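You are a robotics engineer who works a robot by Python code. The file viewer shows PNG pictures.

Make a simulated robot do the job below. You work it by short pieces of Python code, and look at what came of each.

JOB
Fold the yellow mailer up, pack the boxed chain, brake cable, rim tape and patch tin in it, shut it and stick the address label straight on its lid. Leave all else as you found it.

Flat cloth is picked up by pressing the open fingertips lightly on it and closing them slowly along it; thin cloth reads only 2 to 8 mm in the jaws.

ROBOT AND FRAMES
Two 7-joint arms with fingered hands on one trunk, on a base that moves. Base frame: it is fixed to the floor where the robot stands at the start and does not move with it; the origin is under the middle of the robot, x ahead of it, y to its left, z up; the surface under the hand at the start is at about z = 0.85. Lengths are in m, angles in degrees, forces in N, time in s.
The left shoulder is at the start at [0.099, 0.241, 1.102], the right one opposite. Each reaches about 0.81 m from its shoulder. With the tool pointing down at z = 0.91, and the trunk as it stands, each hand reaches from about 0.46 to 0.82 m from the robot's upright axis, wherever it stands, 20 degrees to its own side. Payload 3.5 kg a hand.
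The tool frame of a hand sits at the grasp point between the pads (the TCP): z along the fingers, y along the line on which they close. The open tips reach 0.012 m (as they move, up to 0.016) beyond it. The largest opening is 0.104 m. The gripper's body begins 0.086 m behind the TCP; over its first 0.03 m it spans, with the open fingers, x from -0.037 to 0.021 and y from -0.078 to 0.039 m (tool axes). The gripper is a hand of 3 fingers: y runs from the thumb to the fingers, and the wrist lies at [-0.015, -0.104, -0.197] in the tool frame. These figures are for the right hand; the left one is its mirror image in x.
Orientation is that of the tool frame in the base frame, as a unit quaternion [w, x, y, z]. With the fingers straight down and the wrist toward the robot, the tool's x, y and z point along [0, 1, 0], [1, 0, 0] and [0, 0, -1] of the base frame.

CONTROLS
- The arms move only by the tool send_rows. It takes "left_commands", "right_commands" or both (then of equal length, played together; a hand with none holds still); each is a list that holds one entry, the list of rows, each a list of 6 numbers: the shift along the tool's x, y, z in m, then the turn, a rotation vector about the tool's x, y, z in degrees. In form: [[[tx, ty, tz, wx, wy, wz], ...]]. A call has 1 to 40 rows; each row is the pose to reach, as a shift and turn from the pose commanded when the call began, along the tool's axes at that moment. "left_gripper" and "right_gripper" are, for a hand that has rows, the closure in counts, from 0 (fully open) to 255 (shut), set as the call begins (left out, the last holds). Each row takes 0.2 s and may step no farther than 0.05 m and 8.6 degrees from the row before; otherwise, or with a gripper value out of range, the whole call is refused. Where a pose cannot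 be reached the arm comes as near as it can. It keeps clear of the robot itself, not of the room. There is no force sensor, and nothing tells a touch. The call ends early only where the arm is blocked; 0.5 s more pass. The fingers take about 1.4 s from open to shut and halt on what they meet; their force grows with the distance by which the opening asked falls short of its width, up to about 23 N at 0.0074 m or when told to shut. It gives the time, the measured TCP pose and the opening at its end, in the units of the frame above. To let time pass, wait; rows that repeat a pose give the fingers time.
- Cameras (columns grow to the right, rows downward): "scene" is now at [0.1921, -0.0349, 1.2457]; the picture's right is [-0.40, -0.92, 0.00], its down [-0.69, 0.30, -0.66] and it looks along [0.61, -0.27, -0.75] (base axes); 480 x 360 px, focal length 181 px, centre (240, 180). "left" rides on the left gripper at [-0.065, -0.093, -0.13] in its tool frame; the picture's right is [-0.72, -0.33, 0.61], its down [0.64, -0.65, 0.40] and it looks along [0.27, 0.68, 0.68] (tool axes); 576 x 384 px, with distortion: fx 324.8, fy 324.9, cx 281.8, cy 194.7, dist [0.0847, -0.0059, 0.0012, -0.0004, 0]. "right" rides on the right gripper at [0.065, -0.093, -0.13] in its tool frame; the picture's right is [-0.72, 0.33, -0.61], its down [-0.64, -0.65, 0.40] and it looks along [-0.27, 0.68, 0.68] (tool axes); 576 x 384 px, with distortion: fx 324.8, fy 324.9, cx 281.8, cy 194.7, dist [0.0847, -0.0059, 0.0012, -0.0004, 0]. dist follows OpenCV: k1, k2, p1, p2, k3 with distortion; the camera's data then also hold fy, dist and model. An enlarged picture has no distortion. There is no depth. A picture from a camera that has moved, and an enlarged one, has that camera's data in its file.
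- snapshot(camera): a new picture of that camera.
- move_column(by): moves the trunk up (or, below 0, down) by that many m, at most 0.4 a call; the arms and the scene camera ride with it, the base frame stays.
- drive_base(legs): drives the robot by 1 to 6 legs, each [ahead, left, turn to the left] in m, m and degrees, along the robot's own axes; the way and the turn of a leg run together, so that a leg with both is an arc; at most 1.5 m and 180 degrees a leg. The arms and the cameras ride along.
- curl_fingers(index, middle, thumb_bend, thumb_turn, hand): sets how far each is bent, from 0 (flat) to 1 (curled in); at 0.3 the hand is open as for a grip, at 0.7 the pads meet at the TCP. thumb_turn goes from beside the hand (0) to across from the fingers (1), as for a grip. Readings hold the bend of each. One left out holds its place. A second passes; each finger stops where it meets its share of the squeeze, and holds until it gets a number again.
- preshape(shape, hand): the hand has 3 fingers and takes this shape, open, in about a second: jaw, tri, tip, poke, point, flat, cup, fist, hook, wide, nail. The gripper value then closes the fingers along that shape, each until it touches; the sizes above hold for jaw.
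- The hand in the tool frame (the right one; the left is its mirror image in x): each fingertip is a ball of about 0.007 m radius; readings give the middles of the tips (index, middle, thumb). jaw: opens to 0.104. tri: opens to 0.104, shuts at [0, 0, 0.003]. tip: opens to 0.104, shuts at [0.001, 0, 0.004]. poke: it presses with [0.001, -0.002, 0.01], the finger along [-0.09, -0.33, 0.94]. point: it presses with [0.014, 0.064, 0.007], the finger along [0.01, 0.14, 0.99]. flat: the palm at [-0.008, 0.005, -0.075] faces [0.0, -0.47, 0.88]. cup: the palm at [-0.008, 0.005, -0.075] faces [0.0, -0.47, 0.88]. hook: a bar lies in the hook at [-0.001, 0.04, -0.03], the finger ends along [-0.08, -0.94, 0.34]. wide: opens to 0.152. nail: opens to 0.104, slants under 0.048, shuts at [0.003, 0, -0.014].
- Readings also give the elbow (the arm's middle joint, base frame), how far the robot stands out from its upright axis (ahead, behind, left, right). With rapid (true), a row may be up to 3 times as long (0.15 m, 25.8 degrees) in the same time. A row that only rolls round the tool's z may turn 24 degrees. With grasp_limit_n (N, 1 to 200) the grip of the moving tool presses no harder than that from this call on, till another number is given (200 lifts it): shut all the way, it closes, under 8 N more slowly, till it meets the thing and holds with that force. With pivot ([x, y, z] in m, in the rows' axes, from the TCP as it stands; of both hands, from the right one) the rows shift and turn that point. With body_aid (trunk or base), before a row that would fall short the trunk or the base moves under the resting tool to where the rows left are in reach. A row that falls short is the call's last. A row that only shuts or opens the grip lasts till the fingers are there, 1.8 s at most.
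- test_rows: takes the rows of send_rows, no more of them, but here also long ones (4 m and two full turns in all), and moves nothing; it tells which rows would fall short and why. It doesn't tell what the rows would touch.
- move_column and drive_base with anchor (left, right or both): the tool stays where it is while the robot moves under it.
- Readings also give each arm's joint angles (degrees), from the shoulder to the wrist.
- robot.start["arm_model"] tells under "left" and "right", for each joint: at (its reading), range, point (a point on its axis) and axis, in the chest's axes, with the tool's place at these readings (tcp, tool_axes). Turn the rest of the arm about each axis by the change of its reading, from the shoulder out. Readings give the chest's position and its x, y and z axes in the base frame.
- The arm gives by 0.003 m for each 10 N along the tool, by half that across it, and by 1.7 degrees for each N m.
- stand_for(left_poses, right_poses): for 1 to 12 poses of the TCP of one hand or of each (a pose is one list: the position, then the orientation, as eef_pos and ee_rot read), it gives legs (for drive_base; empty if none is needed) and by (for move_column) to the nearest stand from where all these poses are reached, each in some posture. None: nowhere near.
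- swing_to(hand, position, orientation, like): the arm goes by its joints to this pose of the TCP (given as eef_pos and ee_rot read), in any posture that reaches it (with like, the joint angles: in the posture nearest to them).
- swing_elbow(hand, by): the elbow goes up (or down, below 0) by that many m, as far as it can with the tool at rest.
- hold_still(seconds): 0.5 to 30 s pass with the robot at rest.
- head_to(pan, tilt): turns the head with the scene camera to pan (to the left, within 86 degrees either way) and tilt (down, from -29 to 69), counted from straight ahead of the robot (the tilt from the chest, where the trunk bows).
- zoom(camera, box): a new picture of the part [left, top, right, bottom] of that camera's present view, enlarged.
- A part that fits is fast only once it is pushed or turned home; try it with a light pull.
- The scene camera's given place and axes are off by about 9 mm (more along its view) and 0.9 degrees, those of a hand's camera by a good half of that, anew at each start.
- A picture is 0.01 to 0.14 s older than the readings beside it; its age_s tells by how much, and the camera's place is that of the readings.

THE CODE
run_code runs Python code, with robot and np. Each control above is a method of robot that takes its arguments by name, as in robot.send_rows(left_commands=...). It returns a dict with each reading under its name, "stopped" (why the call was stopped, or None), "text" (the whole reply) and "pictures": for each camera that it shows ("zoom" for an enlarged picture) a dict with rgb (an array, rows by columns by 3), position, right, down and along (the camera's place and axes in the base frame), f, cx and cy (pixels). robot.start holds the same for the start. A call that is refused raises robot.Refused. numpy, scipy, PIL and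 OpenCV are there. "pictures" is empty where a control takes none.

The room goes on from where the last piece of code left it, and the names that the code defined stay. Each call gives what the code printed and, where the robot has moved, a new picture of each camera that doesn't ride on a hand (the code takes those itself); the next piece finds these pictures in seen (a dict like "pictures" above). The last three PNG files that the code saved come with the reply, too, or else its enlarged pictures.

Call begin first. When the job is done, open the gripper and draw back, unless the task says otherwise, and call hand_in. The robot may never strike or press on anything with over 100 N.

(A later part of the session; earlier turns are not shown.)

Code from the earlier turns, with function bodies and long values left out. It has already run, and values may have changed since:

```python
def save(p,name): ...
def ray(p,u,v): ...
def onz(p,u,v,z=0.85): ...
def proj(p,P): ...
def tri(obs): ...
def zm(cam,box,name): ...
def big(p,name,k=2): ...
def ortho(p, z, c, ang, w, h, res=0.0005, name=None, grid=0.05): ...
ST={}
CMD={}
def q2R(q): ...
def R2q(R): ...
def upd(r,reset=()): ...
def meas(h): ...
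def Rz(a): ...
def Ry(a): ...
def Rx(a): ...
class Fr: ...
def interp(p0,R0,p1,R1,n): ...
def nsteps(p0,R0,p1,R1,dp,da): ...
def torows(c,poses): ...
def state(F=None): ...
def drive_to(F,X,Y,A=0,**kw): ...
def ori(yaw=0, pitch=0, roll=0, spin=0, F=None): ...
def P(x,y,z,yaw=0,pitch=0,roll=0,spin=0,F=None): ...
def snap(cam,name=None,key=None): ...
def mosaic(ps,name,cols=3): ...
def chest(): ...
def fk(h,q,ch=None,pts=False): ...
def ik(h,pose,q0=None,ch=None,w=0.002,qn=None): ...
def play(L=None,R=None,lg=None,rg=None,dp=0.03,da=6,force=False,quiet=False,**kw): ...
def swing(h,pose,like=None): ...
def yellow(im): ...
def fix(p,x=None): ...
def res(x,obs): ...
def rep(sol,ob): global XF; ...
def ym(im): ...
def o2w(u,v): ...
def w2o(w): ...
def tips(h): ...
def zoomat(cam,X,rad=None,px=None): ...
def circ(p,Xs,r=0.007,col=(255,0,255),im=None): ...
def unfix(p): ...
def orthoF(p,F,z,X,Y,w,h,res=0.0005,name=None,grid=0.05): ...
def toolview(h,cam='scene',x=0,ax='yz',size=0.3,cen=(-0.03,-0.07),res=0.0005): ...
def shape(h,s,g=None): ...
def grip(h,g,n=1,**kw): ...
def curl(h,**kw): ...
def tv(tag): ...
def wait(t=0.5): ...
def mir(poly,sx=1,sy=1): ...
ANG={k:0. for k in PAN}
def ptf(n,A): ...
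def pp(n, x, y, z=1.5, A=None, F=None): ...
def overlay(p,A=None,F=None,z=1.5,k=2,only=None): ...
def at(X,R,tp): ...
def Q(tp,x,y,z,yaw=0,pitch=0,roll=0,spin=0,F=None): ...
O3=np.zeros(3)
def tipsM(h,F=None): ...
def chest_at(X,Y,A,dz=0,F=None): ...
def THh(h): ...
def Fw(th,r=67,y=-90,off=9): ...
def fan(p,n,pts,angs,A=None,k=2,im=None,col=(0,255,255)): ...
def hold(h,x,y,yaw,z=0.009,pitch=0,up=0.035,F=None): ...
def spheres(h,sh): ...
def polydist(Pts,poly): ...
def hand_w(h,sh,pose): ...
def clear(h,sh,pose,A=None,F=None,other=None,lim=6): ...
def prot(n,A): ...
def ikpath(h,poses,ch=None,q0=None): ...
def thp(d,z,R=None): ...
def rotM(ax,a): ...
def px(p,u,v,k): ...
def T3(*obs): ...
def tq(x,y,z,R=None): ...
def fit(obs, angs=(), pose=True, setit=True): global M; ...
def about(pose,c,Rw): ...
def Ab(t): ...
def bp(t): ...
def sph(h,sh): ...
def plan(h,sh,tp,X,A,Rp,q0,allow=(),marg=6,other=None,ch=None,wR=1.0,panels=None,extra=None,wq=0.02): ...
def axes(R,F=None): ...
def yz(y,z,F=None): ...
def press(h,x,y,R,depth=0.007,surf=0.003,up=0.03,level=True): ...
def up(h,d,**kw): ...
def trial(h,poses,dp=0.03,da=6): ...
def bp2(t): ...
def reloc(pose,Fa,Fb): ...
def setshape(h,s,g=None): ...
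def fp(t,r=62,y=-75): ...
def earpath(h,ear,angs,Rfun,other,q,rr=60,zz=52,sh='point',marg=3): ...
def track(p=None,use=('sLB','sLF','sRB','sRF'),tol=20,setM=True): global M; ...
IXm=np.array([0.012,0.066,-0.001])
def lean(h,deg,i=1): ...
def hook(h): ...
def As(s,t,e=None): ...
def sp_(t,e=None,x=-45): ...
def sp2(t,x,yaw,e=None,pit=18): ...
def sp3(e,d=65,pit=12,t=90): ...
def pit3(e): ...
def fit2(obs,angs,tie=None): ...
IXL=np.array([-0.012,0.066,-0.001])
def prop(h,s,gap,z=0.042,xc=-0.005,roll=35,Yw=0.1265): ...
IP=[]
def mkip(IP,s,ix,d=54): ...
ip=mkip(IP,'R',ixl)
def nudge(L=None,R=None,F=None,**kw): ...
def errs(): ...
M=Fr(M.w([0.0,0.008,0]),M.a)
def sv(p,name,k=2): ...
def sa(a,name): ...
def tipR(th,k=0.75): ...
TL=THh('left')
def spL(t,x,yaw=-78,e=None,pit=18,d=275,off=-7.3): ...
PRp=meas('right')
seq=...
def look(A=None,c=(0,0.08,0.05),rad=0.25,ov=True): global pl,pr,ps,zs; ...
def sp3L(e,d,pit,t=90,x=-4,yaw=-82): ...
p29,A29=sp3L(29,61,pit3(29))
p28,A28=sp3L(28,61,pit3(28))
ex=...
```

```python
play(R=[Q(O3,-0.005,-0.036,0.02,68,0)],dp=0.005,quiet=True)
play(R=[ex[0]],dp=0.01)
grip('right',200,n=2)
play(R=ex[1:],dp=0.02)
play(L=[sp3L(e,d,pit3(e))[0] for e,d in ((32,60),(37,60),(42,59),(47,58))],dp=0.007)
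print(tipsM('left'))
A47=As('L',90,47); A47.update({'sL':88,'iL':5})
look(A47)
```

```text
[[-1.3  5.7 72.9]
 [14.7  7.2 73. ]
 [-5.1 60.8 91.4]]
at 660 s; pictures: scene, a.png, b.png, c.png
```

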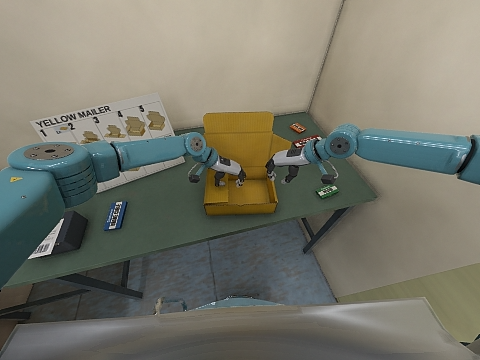

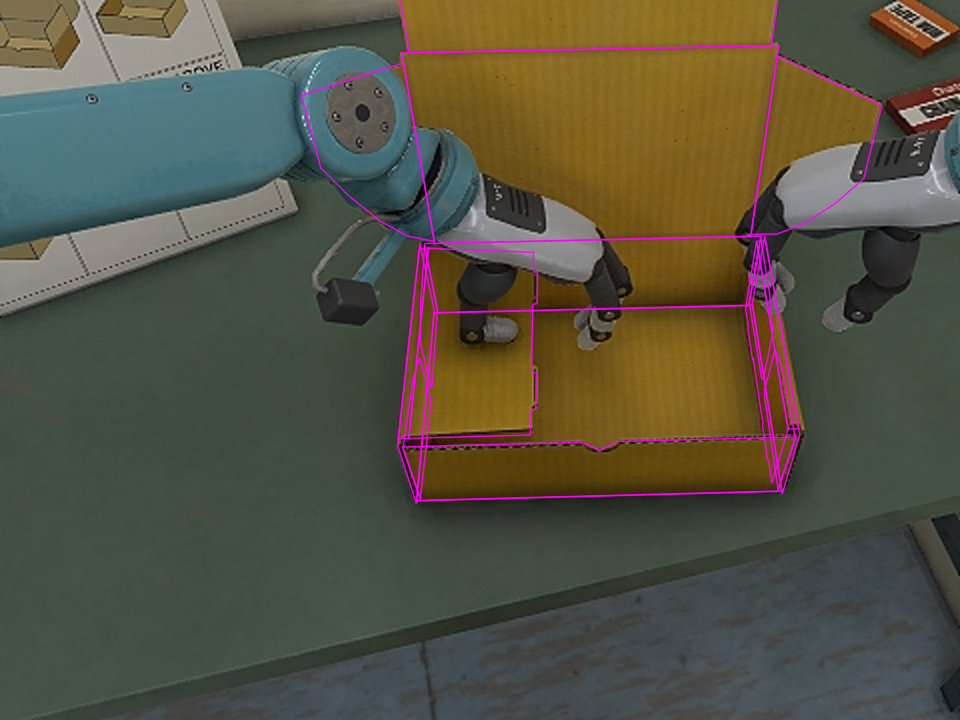

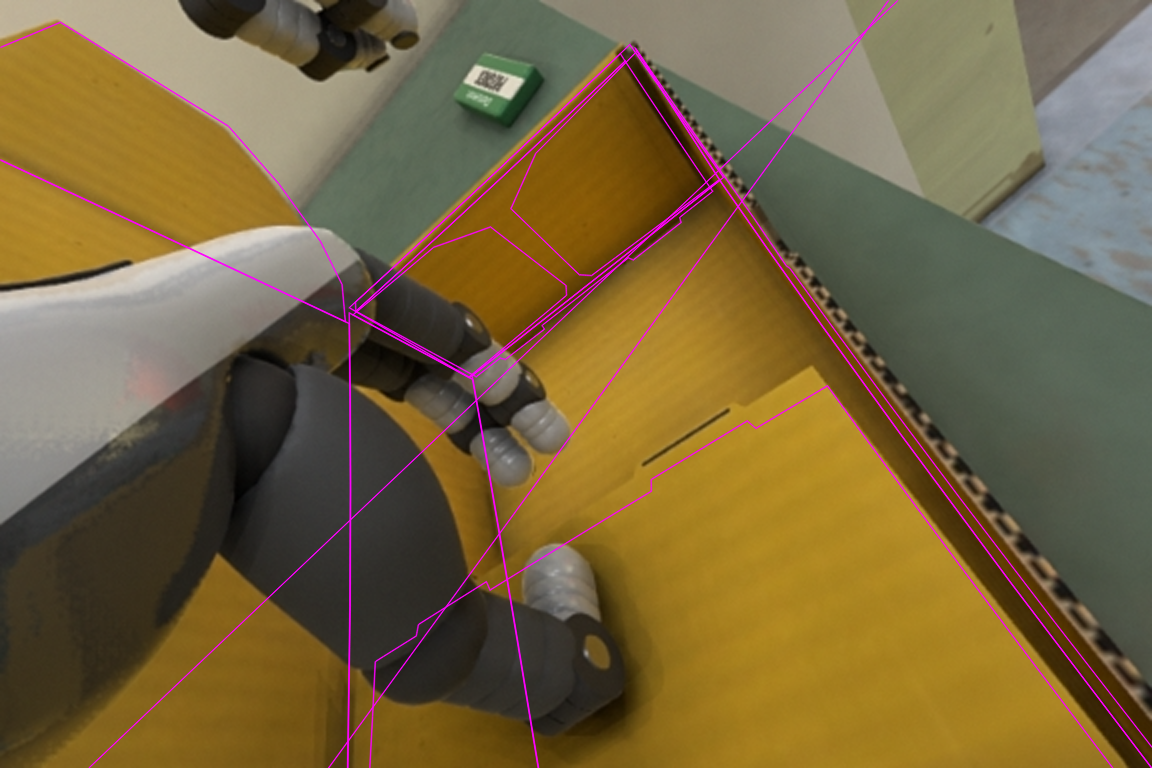

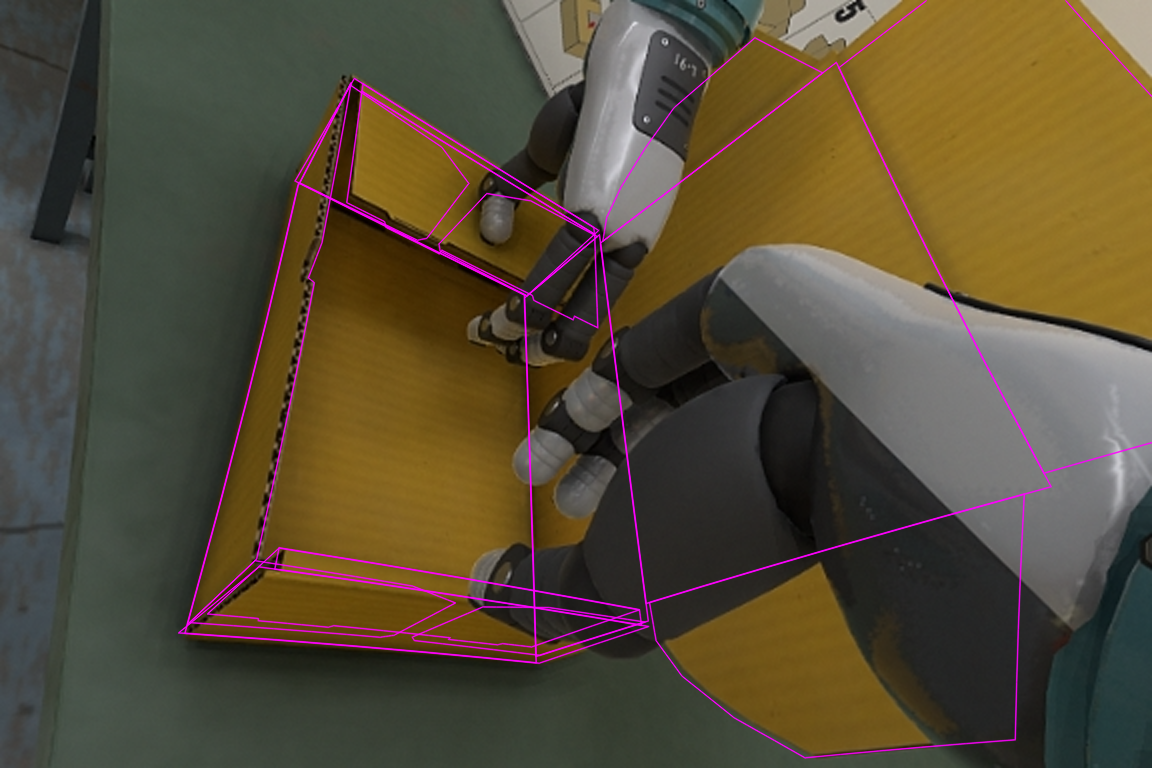

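```python
ANG.update({'oL':90,'sL':88,'iL':2})
LH=meas('left')
def ipR(phi,x,yaw,pit,d=54,ex=0,roll=0):
    A=dict(ANG); A.update({'oL':90,'sL':90 if phi>5 else 88,'iL':phi})
    return at(pp('iL',x,210+d,-7.5+ex,A),ori(yaw,pit,roll,F=M),IXm),A
for x in (-46,-50):
  for yaw in (55,62,68):
    p,A=ipR(2,x,yaw,12,d=56)
    print(x,yaw,np.round(M.l(p[0])*1000),clear('right','point',p,A,other=('thh',LH),lim=12))
IPs=[(10,-42,63,12),(25,-32,66,13),(45,-22,70,14),(65,-15,72,15),(80,-12,74,17),(90,-12,75,20)]
for f,x,yaw,pit in IPs:
    p,A=ipR(f,x,yaw,pit)
    print(f,np.round(M.l(pp('iL',x,264,-7.5,A))*1000),clear('right','point',p,A,lim=10))
for f,x,R in IP:
    print(f,axes(R) if False else np.round(M.R.T@R,2).tolist())
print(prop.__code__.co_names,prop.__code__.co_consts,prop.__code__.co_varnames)
```

```text
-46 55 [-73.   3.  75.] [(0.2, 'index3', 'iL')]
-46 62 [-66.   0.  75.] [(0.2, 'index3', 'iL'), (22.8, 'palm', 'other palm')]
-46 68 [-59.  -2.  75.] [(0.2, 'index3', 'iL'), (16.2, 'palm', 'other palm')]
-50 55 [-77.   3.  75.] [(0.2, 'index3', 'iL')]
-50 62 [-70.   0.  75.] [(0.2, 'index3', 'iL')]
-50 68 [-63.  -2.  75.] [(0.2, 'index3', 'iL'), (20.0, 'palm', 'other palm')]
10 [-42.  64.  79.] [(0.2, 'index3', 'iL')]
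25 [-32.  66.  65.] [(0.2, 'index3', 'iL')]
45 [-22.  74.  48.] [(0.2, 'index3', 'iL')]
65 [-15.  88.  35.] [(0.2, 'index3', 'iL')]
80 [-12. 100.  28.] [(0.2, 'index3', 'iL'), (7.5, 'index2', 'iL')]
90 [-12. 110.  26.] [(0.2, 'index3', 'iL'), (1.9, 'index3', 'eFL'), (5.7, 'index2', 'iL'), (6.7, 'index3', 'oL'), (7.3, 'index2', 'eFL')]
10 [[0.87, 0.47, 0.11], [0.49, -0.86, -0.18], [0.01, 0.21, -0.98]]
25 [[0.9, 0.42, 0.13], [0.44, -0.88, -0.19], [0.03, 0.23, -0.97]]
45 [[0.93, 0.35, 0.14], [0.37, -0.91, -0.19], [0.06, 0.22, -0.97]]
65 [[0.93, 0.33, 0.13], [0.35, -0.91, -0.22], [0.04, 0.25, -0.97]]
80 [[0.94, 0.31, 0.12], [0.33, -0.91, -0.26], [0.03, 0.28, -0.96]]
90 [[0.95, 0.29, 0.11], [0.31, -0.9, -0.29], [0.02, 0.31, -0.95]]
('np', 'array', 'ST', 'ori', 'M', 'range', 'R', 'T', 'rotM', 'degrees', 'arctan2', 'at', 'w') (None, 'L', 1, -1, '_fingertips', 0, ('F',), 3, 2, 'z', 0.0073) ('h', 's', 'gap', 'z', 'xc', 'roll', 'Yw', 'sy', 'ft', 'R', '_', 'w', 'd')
at 660 s; pictures: none, as the robot has not moved
```

```python
shape('right','point'); wait(0.6)
print(tipsM('right'))
ft=ST['right_fingertips'] if 'right_fingertips' in ST else None
print(ft)
pT,A=ipR(2,-46,62,12,d=56)
pU=(pT[0]+np.array([0,0,0.04]),pT[1])
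pU2=(pT[0]+M.R@np.array([0,-0.05,0.06]),pT[1])
for q in (pU2,pU): print(clear('right','point',q,A,other=('thh',LH),lim=15))
play(R=[pU2,pU],dp=0.02)
print(tipsM('right'))
look(A)
```

```text
[[ -17.2  -62.5  155.2]
 [ -28.9 -140.6  206.9]
 [ -37.8  -90.5  180. ]]
[[0.0128, 0.063, 0.0004], [-0.0111, -0.0079, -0.0572], [0.0189, 0.0309, -0.0271]]
[(19.5, 'index2', 'other palm')]
[(18.2, 'index2', 'other thumb1')]
[[-46.1  60.9 128.2]
 [-63.2 -22.  170.2]
 [-68.9  31.1 148.7]]
at 664 s; pictures: scene, a.png, b.png, c.png
```

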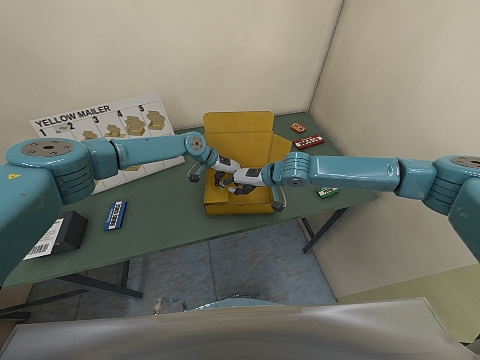

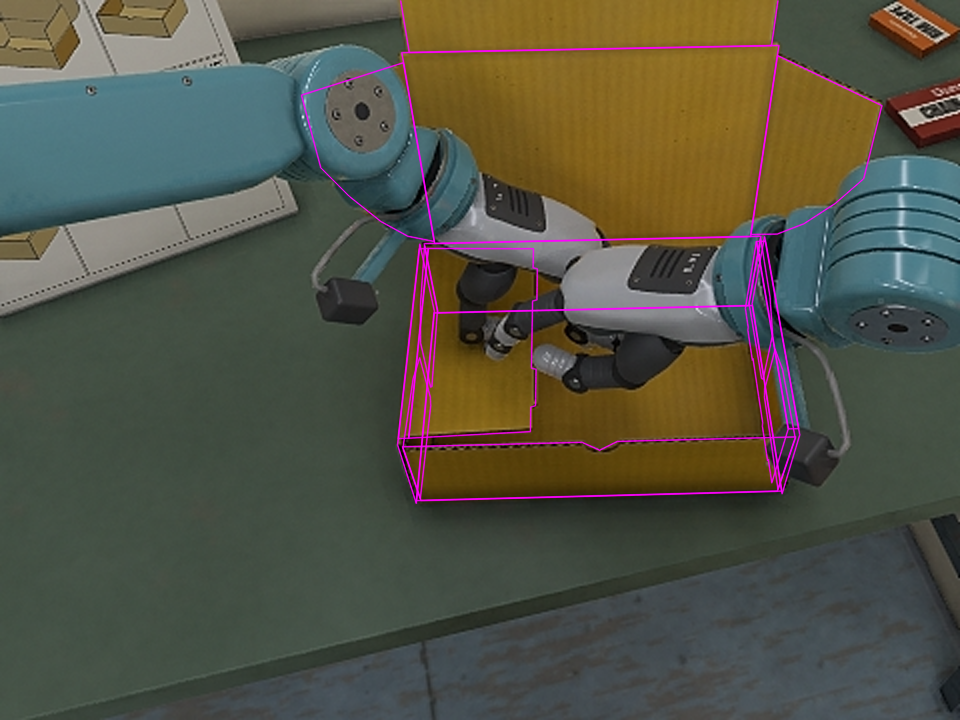

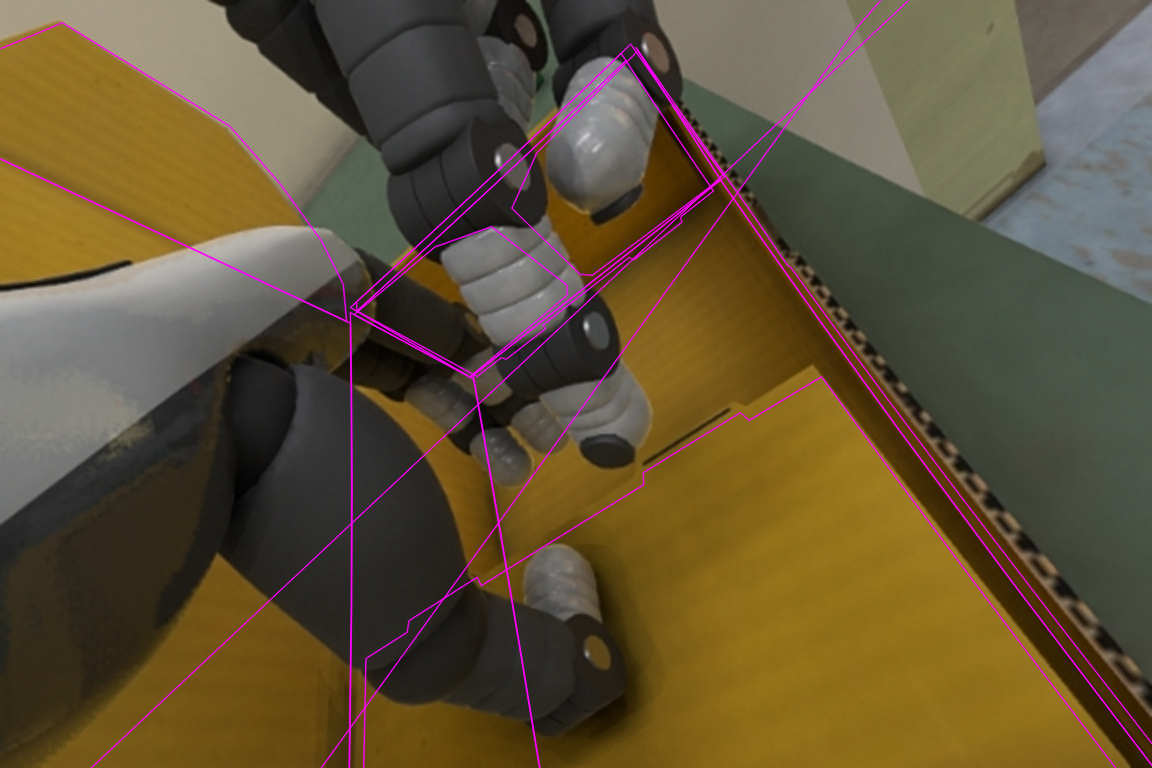

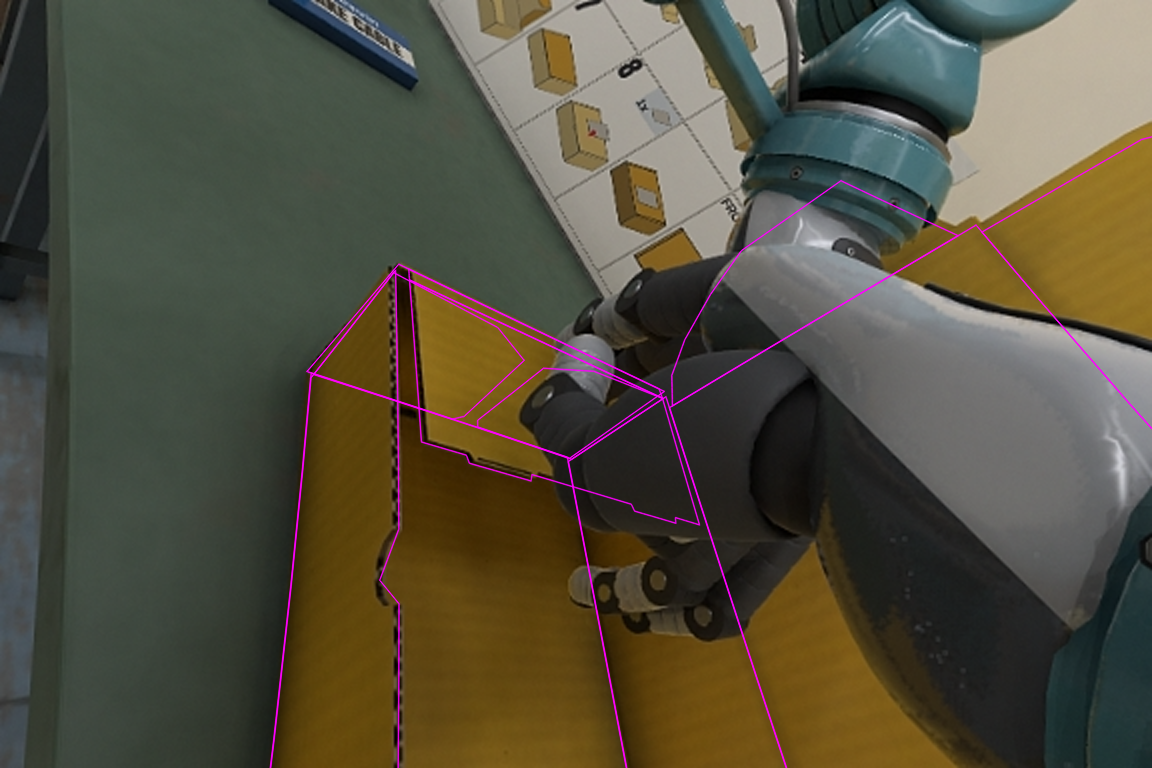

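```python
p6,A6=ipR(7,-46,62,12,d=55)
play(R=[pT,p6],dp=0.008)
print(tipsM('right'),tipsM('left'))
RH=meas('right')
L0=CMD['left']
def shM(pose,dx,dy,dz): return (pose[0]+M.R@np.array([dx,dy,dz]),pose[1])
exL=[shM(L0,0.003,0.003,0.015),shM(L0,0.005,0.015,0.035),shM(L0,0.005,0.06,0.045),shM(L0,0.0,0.12,0.05),shM(L0,-0.005,0.17,0.05)]
for q in exL: print(clear('left','thh',q,A6,other=('point',RH),lim=15))
```

```text
[[-48.7  62.   82.5]
 [-65.9 -21.  124.1]
 [-71.6  32.2 102.8]] [[-1.1  5.9 72.7]
 [14.9  7.4 72.9]
 [-4.9 61.  91.2]]
[]
[]
[]
[]
[]
at 666 s; pictures: scene
```

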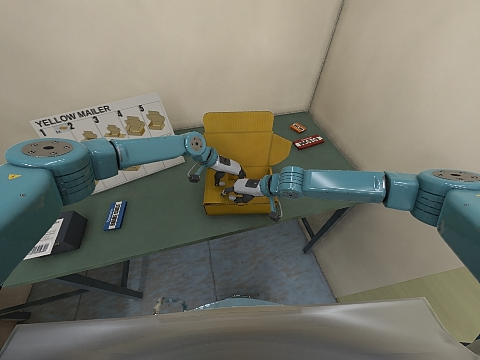

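```python
play(L=exL,dp=0.02)
setshape('left','jaw',40)
print(tipsM('left'),tipsM('right'))
RH=meas('right')
for g in (0.03,0.0):
    q=prop('left','L',g,z=0.030)
    print(g,np.round(M.l(q[0])*1000),np.round(M.R.T@q[1],2).tolist(),clear('left',40,q,A6,other=('point',RH),lim=15))
look(A6)
```

```text
left jaw [[-0.0066, 0.0509, 0.0035], [0.0108, 0.051, 0.0037], [-0.0002, -0.0521, 0.0028]]
[[ -4.6 151.8 122.3]
 [ 12.7 154.1 122.1]
 [-12.3 254.7 121.2]] [[-50.2  62.4  82.5]
 [-66.2 -20.8 124. ]
 [-71.8  32.3 102.6]]
0.03 [ -5. 168.  31.] [[-0.04, 1.0, 0.03], [0.82, 0.05, -0.57], [-0.57, 0.0, -0.82]] [(13.7, 'middle3', 'table')]
0.0 [ -5. 138.  31.] [[-0.04, 1.0, 0.03], [0.82, 0.05, -0.57], [-0.57, 0.0, -0.82]] [(0.5, 'thumb3', 'oL'), (0.7, 'index3', 'oL'), (4.2, 'thumb3', 'eFL'), (4.4, 'index3', 'eBL'), (6.5, 'index2', 'oL'), (10.3, 'index2', 'eBL'), (10.3, 'thumb2', 'oL'), (13.7, 'middle3', 'table'), (14.0, 'thumb2', 'eFL'), (14.1, 'middle3', 'oL')]
at 672 s; pictures: scene, a.png, b.png, c.png
```

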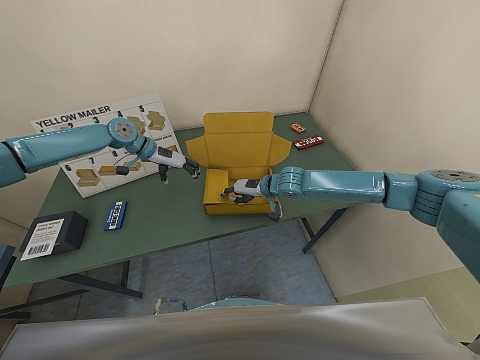

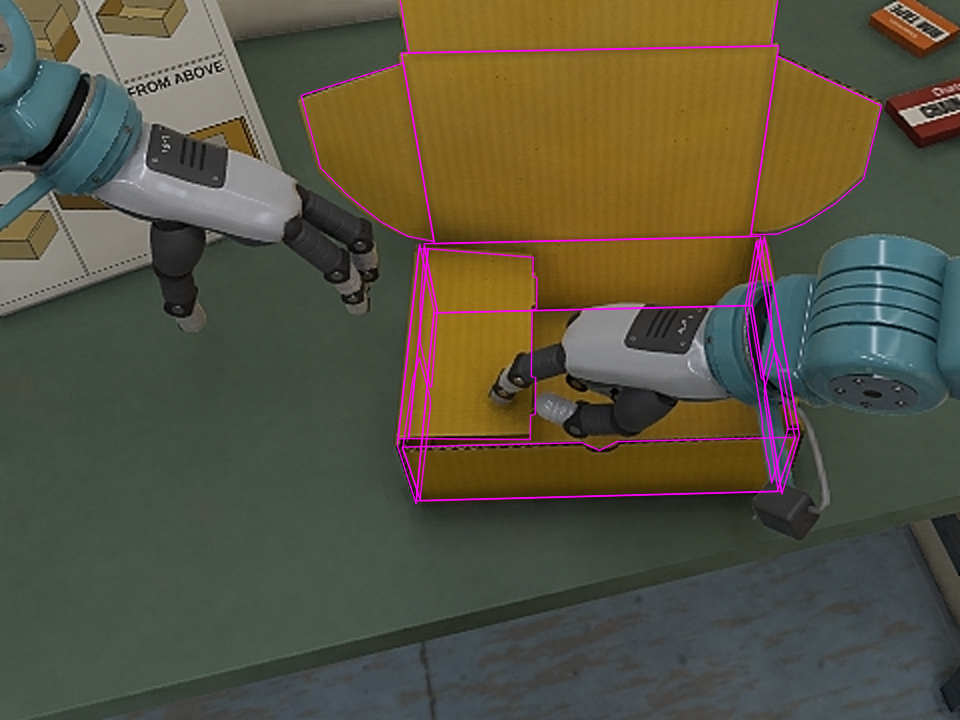

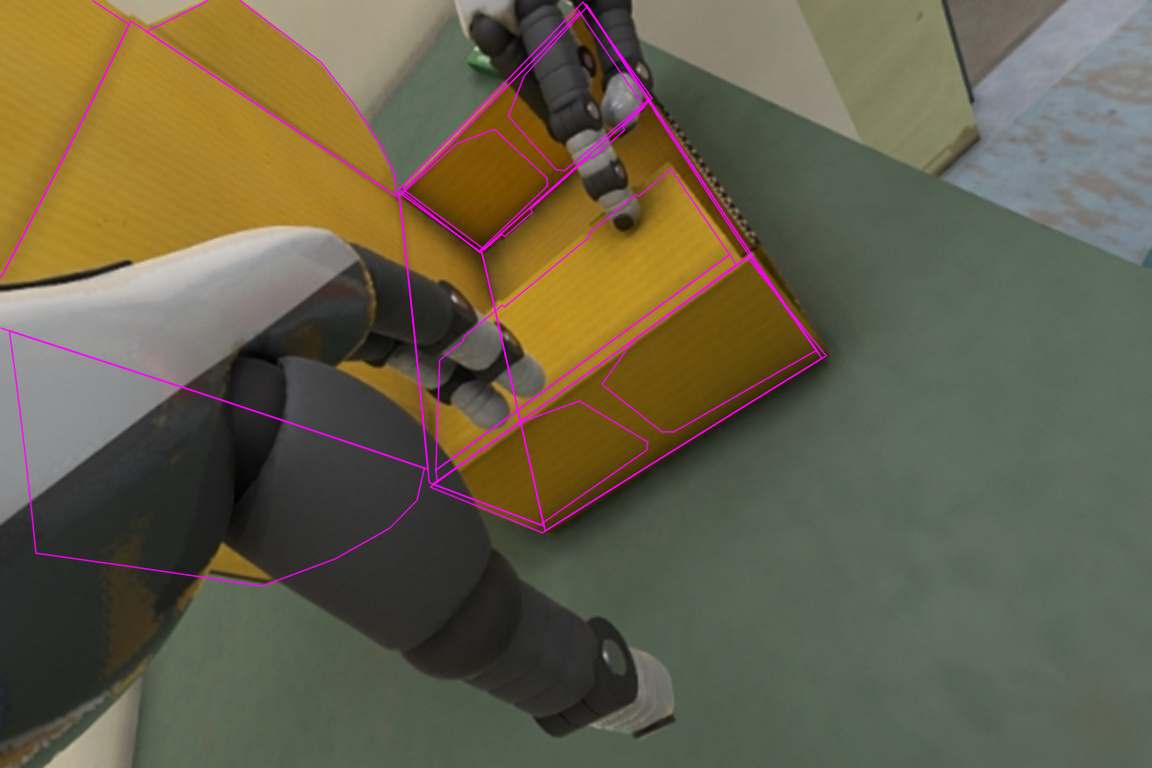

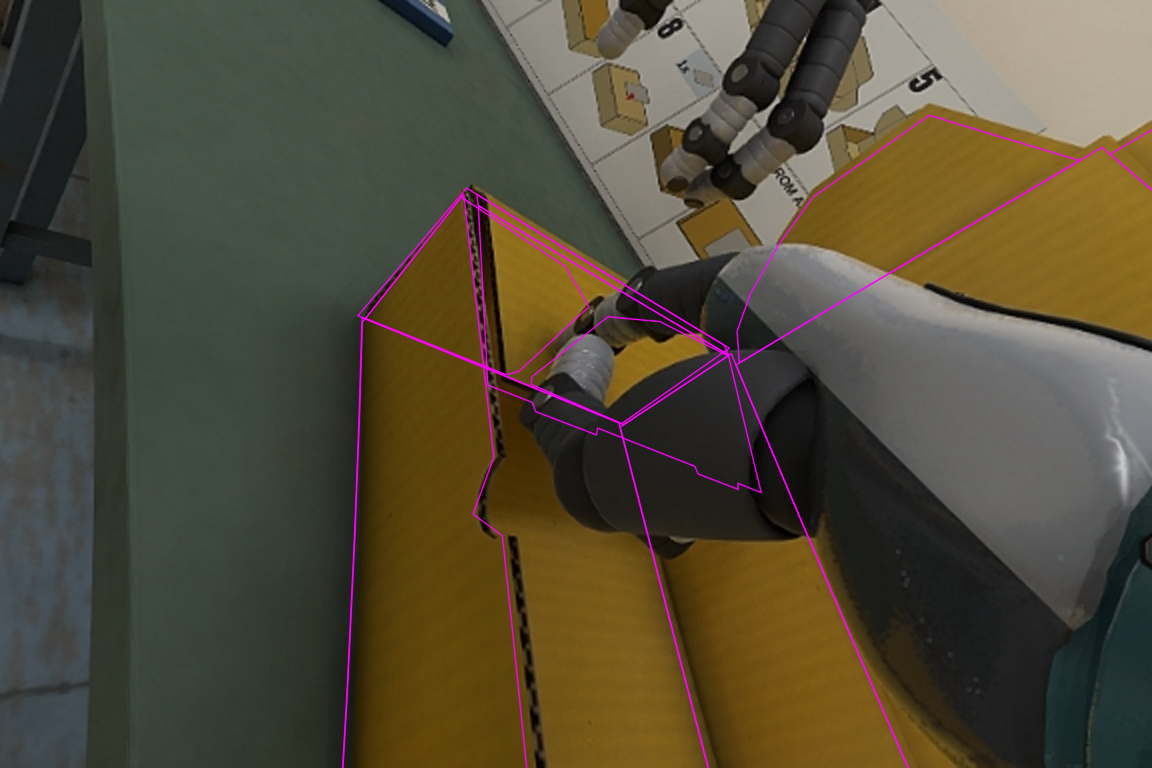

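```python
q5=prop('left','L',0.06,z=0.030); q5u=shM(q5,-0.015,0.0,0.07); q3=prop('left','L',0.02,z=0.030); q0=prop('left','L',0.003,z=0.030)
rows=trial('left',[q5u,q5,q3,q0])
for q in rows: 
    c=clear('left',40,q,A6,other=('point',RH),lim=20)
    if c: print(np.round(M.l(q[0])*1000),c[:3])
state()
```

```text
15 every row is in reach
[ -5. 198.  31.] [(13.7, 'middle3', 'table')]
[ -5. 158.  31.] [(13.7, 'middle3', 'table')]
[ -5. 141.  31.] [(3.5, 'thumb3', 'oL'), (3.7, 'index3', 'oL'), (7.2, 'thumb3', 'eFL')]
t 672.5 base [-0.5891  0.011 ] -11.8 chest [-0.5734  0.0079  0.4697]
left [-0.0581  0.0759  0.1249] y [-0.1  -0.99  0.02] z [ 0.   -0.02 -1.  ] gap 0.0864 jaw q [81.9, 40.3, -100.5, 74.7, 123.0, -49.2, -67.1] elb [-0.23  0.36  0.41]
right [-0.1656 -0.1054  0.0697] y [0.65 0.73 0.21] z [ 0.14  0.15 -0.98] gap 0.0958 point q [63.6, 35.4, -94.9, 98.6, 47.1, -24.9, 18.9] elb [-0.42 -0.42  0.34]
at 672 s; pictures: scene
```

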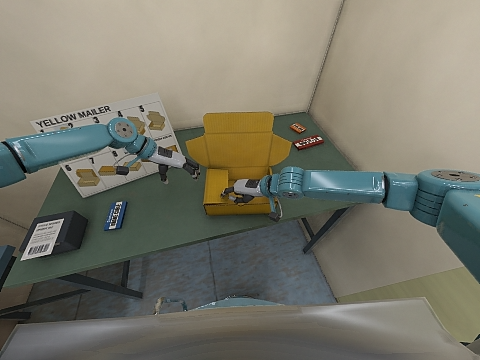

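```python
play(L=[q5u,q5],dp=0.025)
play(L=[q3,prop('left','L',0.006,z=0.030)],dp=0.012)
print(tipsM('left'),tipsM('right'))
state()
look(A6)
```

```text
left err(T) mm [-0.1  2.5  2.3] deg 0.3
[[ 45.8 140.1  33.2]
 [ 45.2 154.2  23.2]
 [-57.3 140.2  29.7]] [[-50.   62.3  81.7]
 [-66.9 -21.6 123.4]
 [-72.5  31.5 102. ]]
t 678.4 base [-0.5891  0.011 ] -11.8 chest [-0.5737  0.0082  0.4688]
left [-0.0722  0.0192  0.0321] y [ 0.98 -0.18  0.  ] z [-0.1  -0.56 -0.82] gap 0.0864 jaw q [85.7, 29.8, -140.0, 88.0, 151.4, 23.9, 1.7] elb [-0.21  0.31  0.41]
right [-0.1664 -0.106   0.0691] y [0.65 0.73 0.21] z [ 0.14  0.15 -0.98] gap 0.0003 point q [63.6, 35.4, -94.9, 98.7, 47.1, -25.0, 18.9] elb [-0.42 -0.42  0.34]
at 678 s; pictures: scene, a.png, b.png, c.png
```

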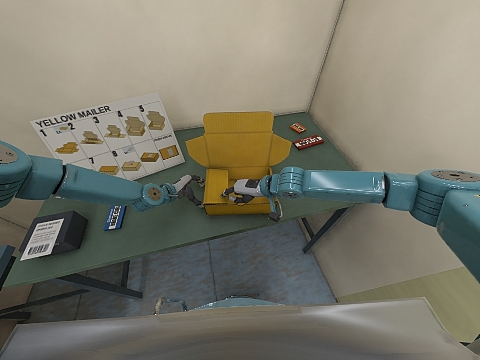

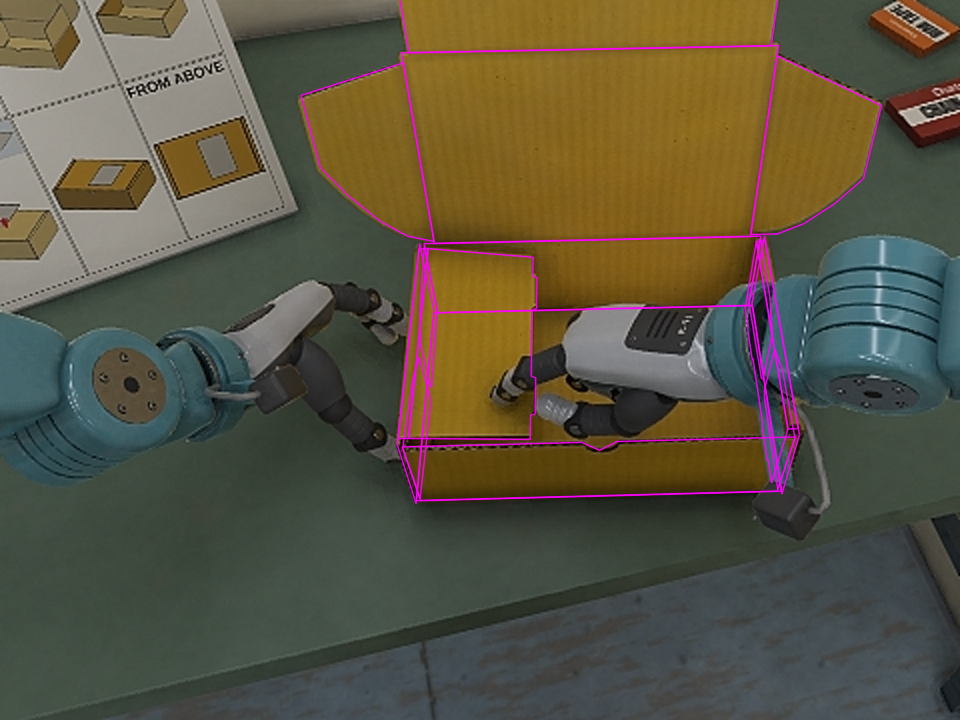

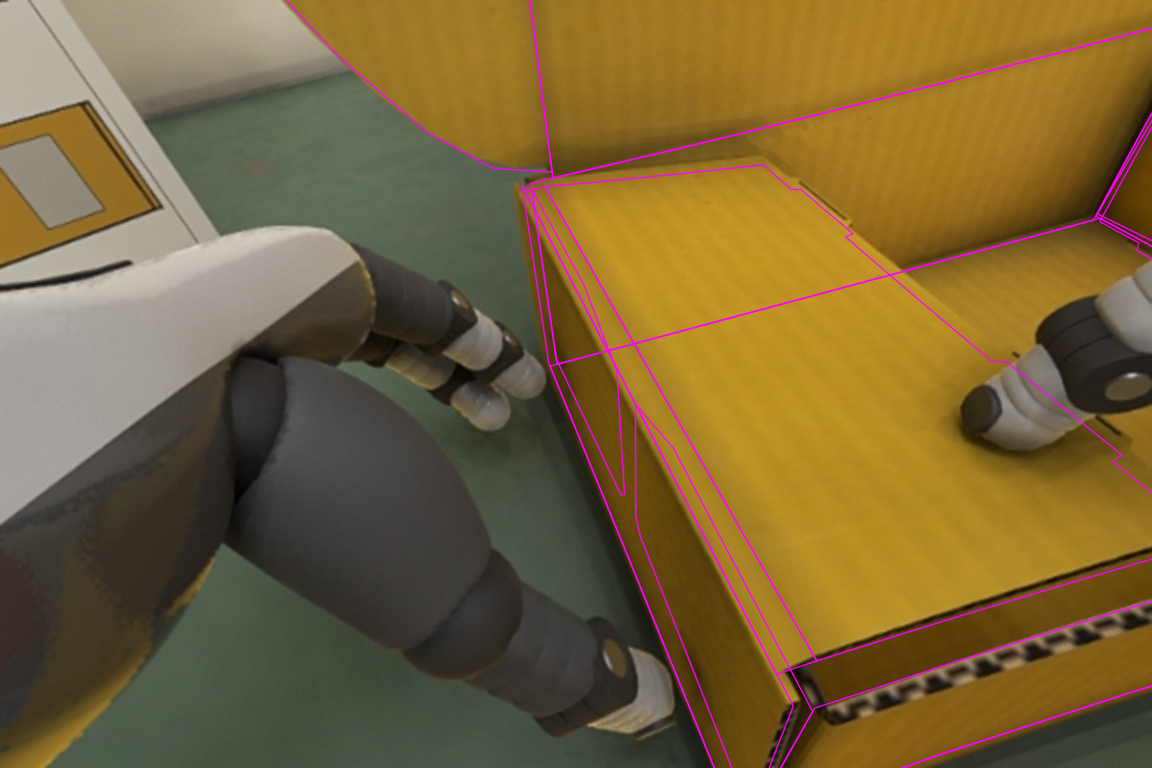

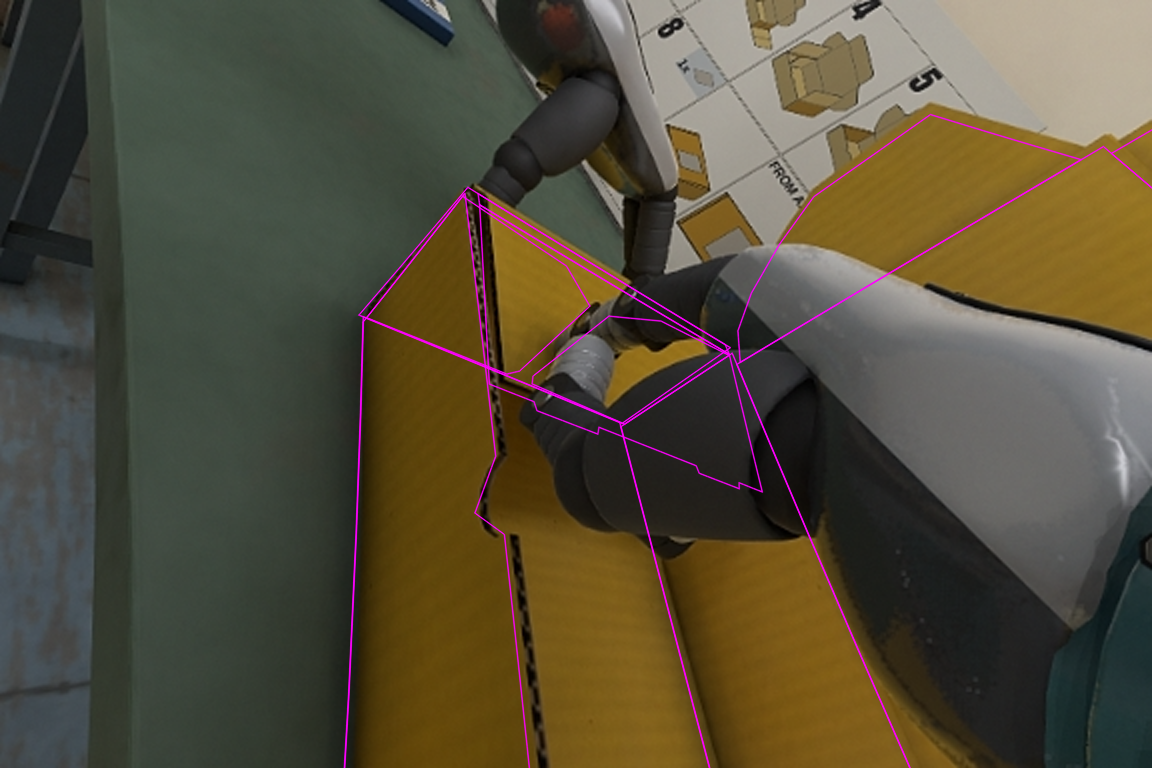

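```python
play(L=[prop('left','L',0.0,z=0.030)],dp=0.004)
def ipP(phi,ex=0,d=54):
    f=[a[0] for a in IPs]
    g=lambda k: float(np.interp(phi,f,[a[k] for a in IPs]))
    return ipR(phi,g(1),g(2),g(3),d=d,ex=ex)
rows=trial('right',[ipP(f)[0] for f in (10,17,25,35,45,55,65,72,80,90)])
play(R=[ipP(f)[0] for f in (10,17,25,35,45)],dp=0.006)
print(tipsM('left'),tipsM('right'))
look(ipP(45)[1])
```

```text
10 every row is in reach
[[ 46.1 135.1  32.8]
 [ 45.4 149.3  22.8]
 [-57.1 135.3  29.3]] [[-23.6  71.5  48.2]
 [-28.5 -15.4  86.1]
 [-41.3  37.2  66.7]]
at 682 s; pictures: scene, a.png, b.png, c.png
```

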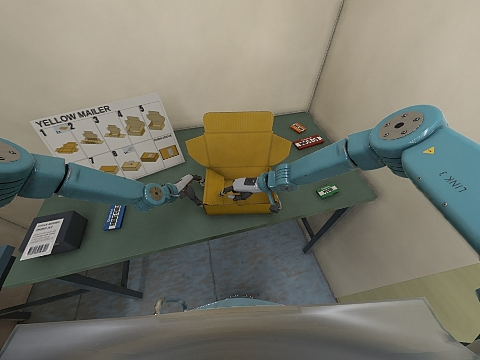

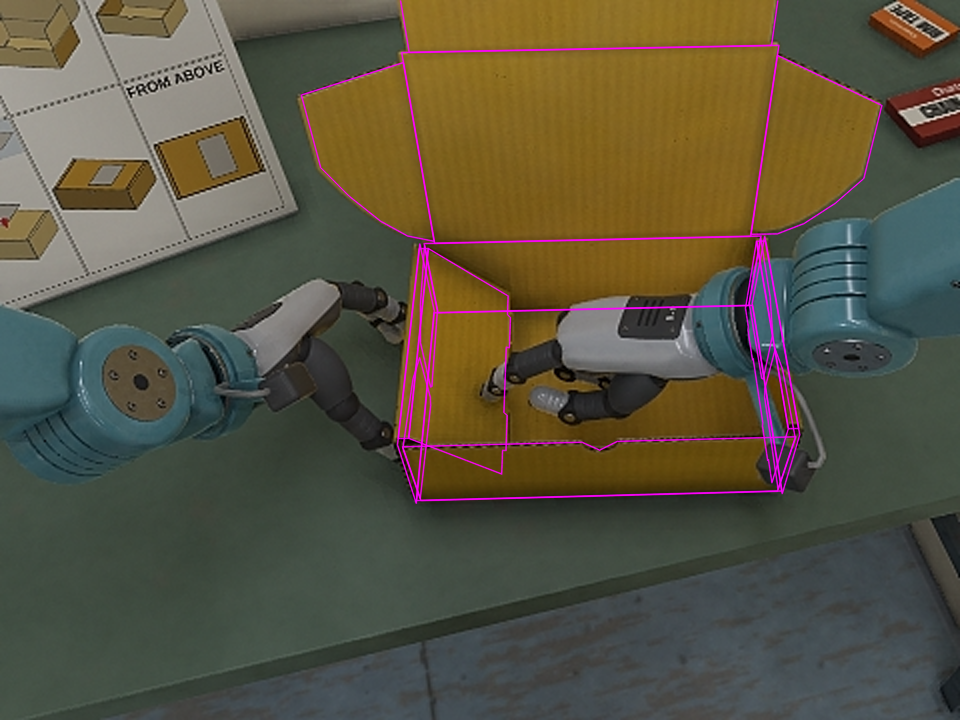

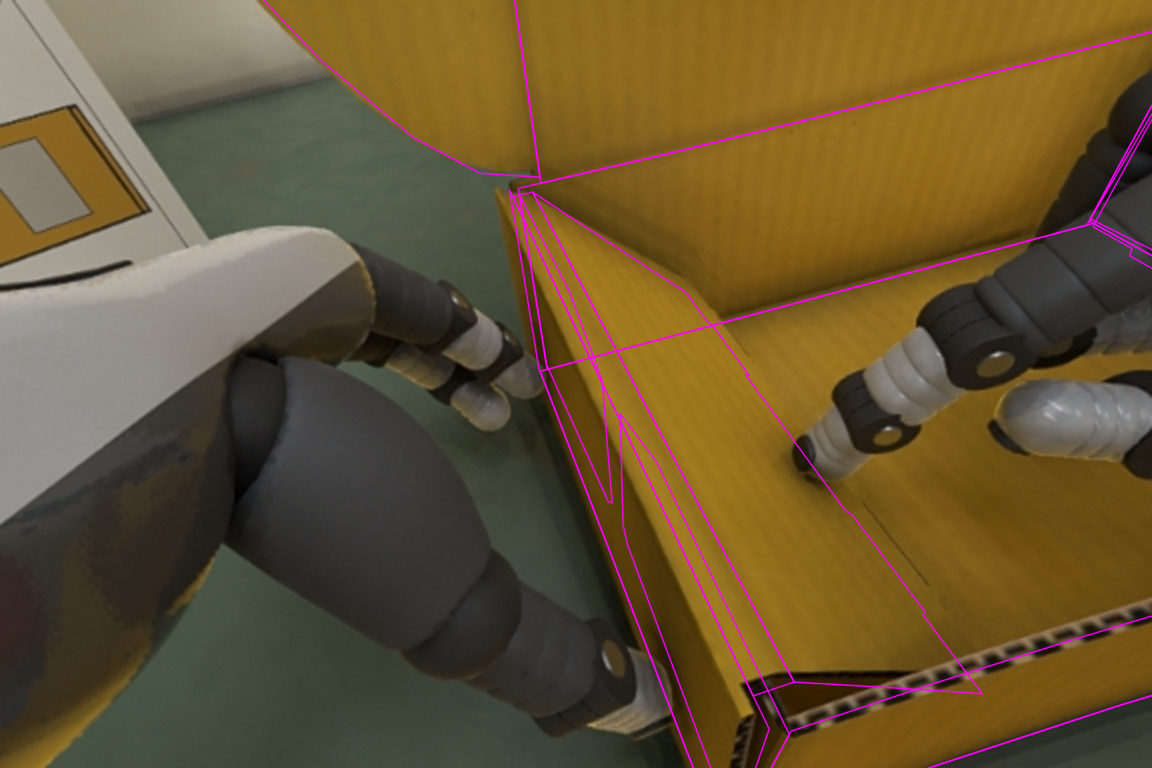

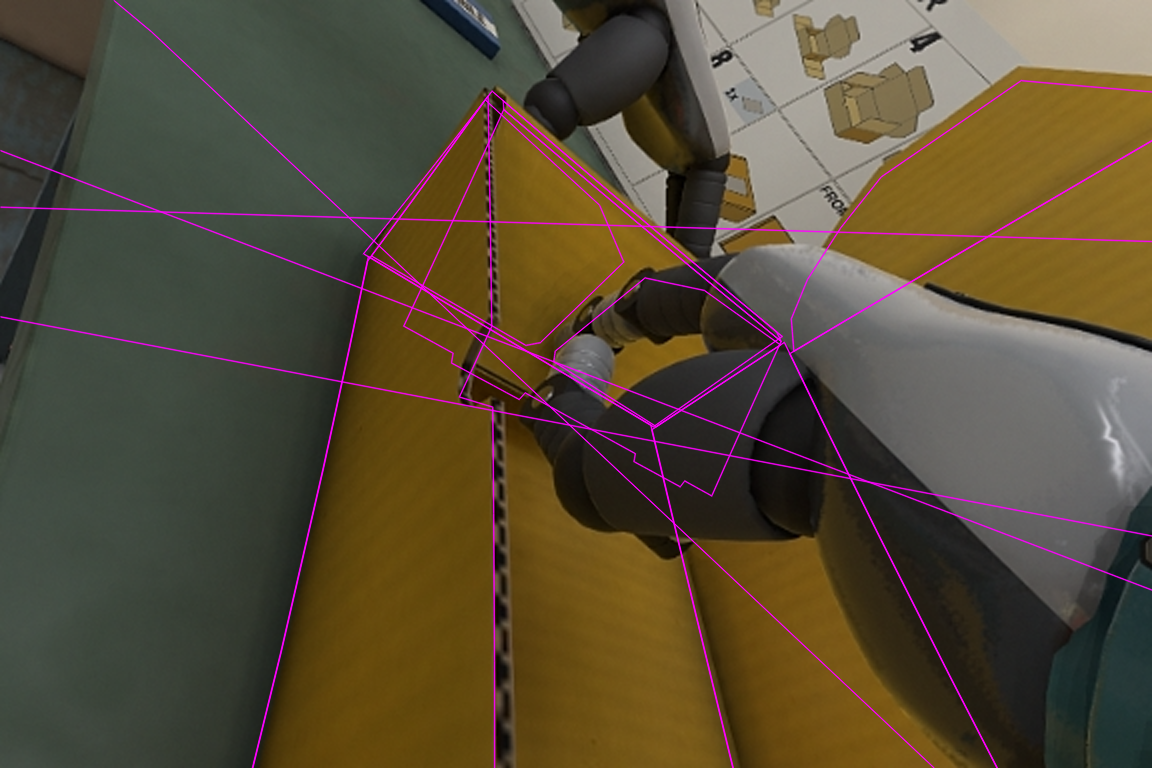

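```python
play(R=[ipP(f)[0] for f in (55,65,72,80,90)],dp=0.005)
print(tipsM('left'),tipsM('right')); errs()
look(ipP(75)[1],ov=False)
```

```text
right err(T) mm [-1.  -3.5  3.6] deg 1.1
[[ 49.2 140.2  33.1]
 [ 47.6 153.8  24. ]
 [-53.4 141.9  28.9]] [[-14.8  99.9  26.3]
 [-12.7  13.2  56.6]
 [-29.6  66.4  42.6]]
at 685 s; pictures: scene, a.png, b.png, c.png
```

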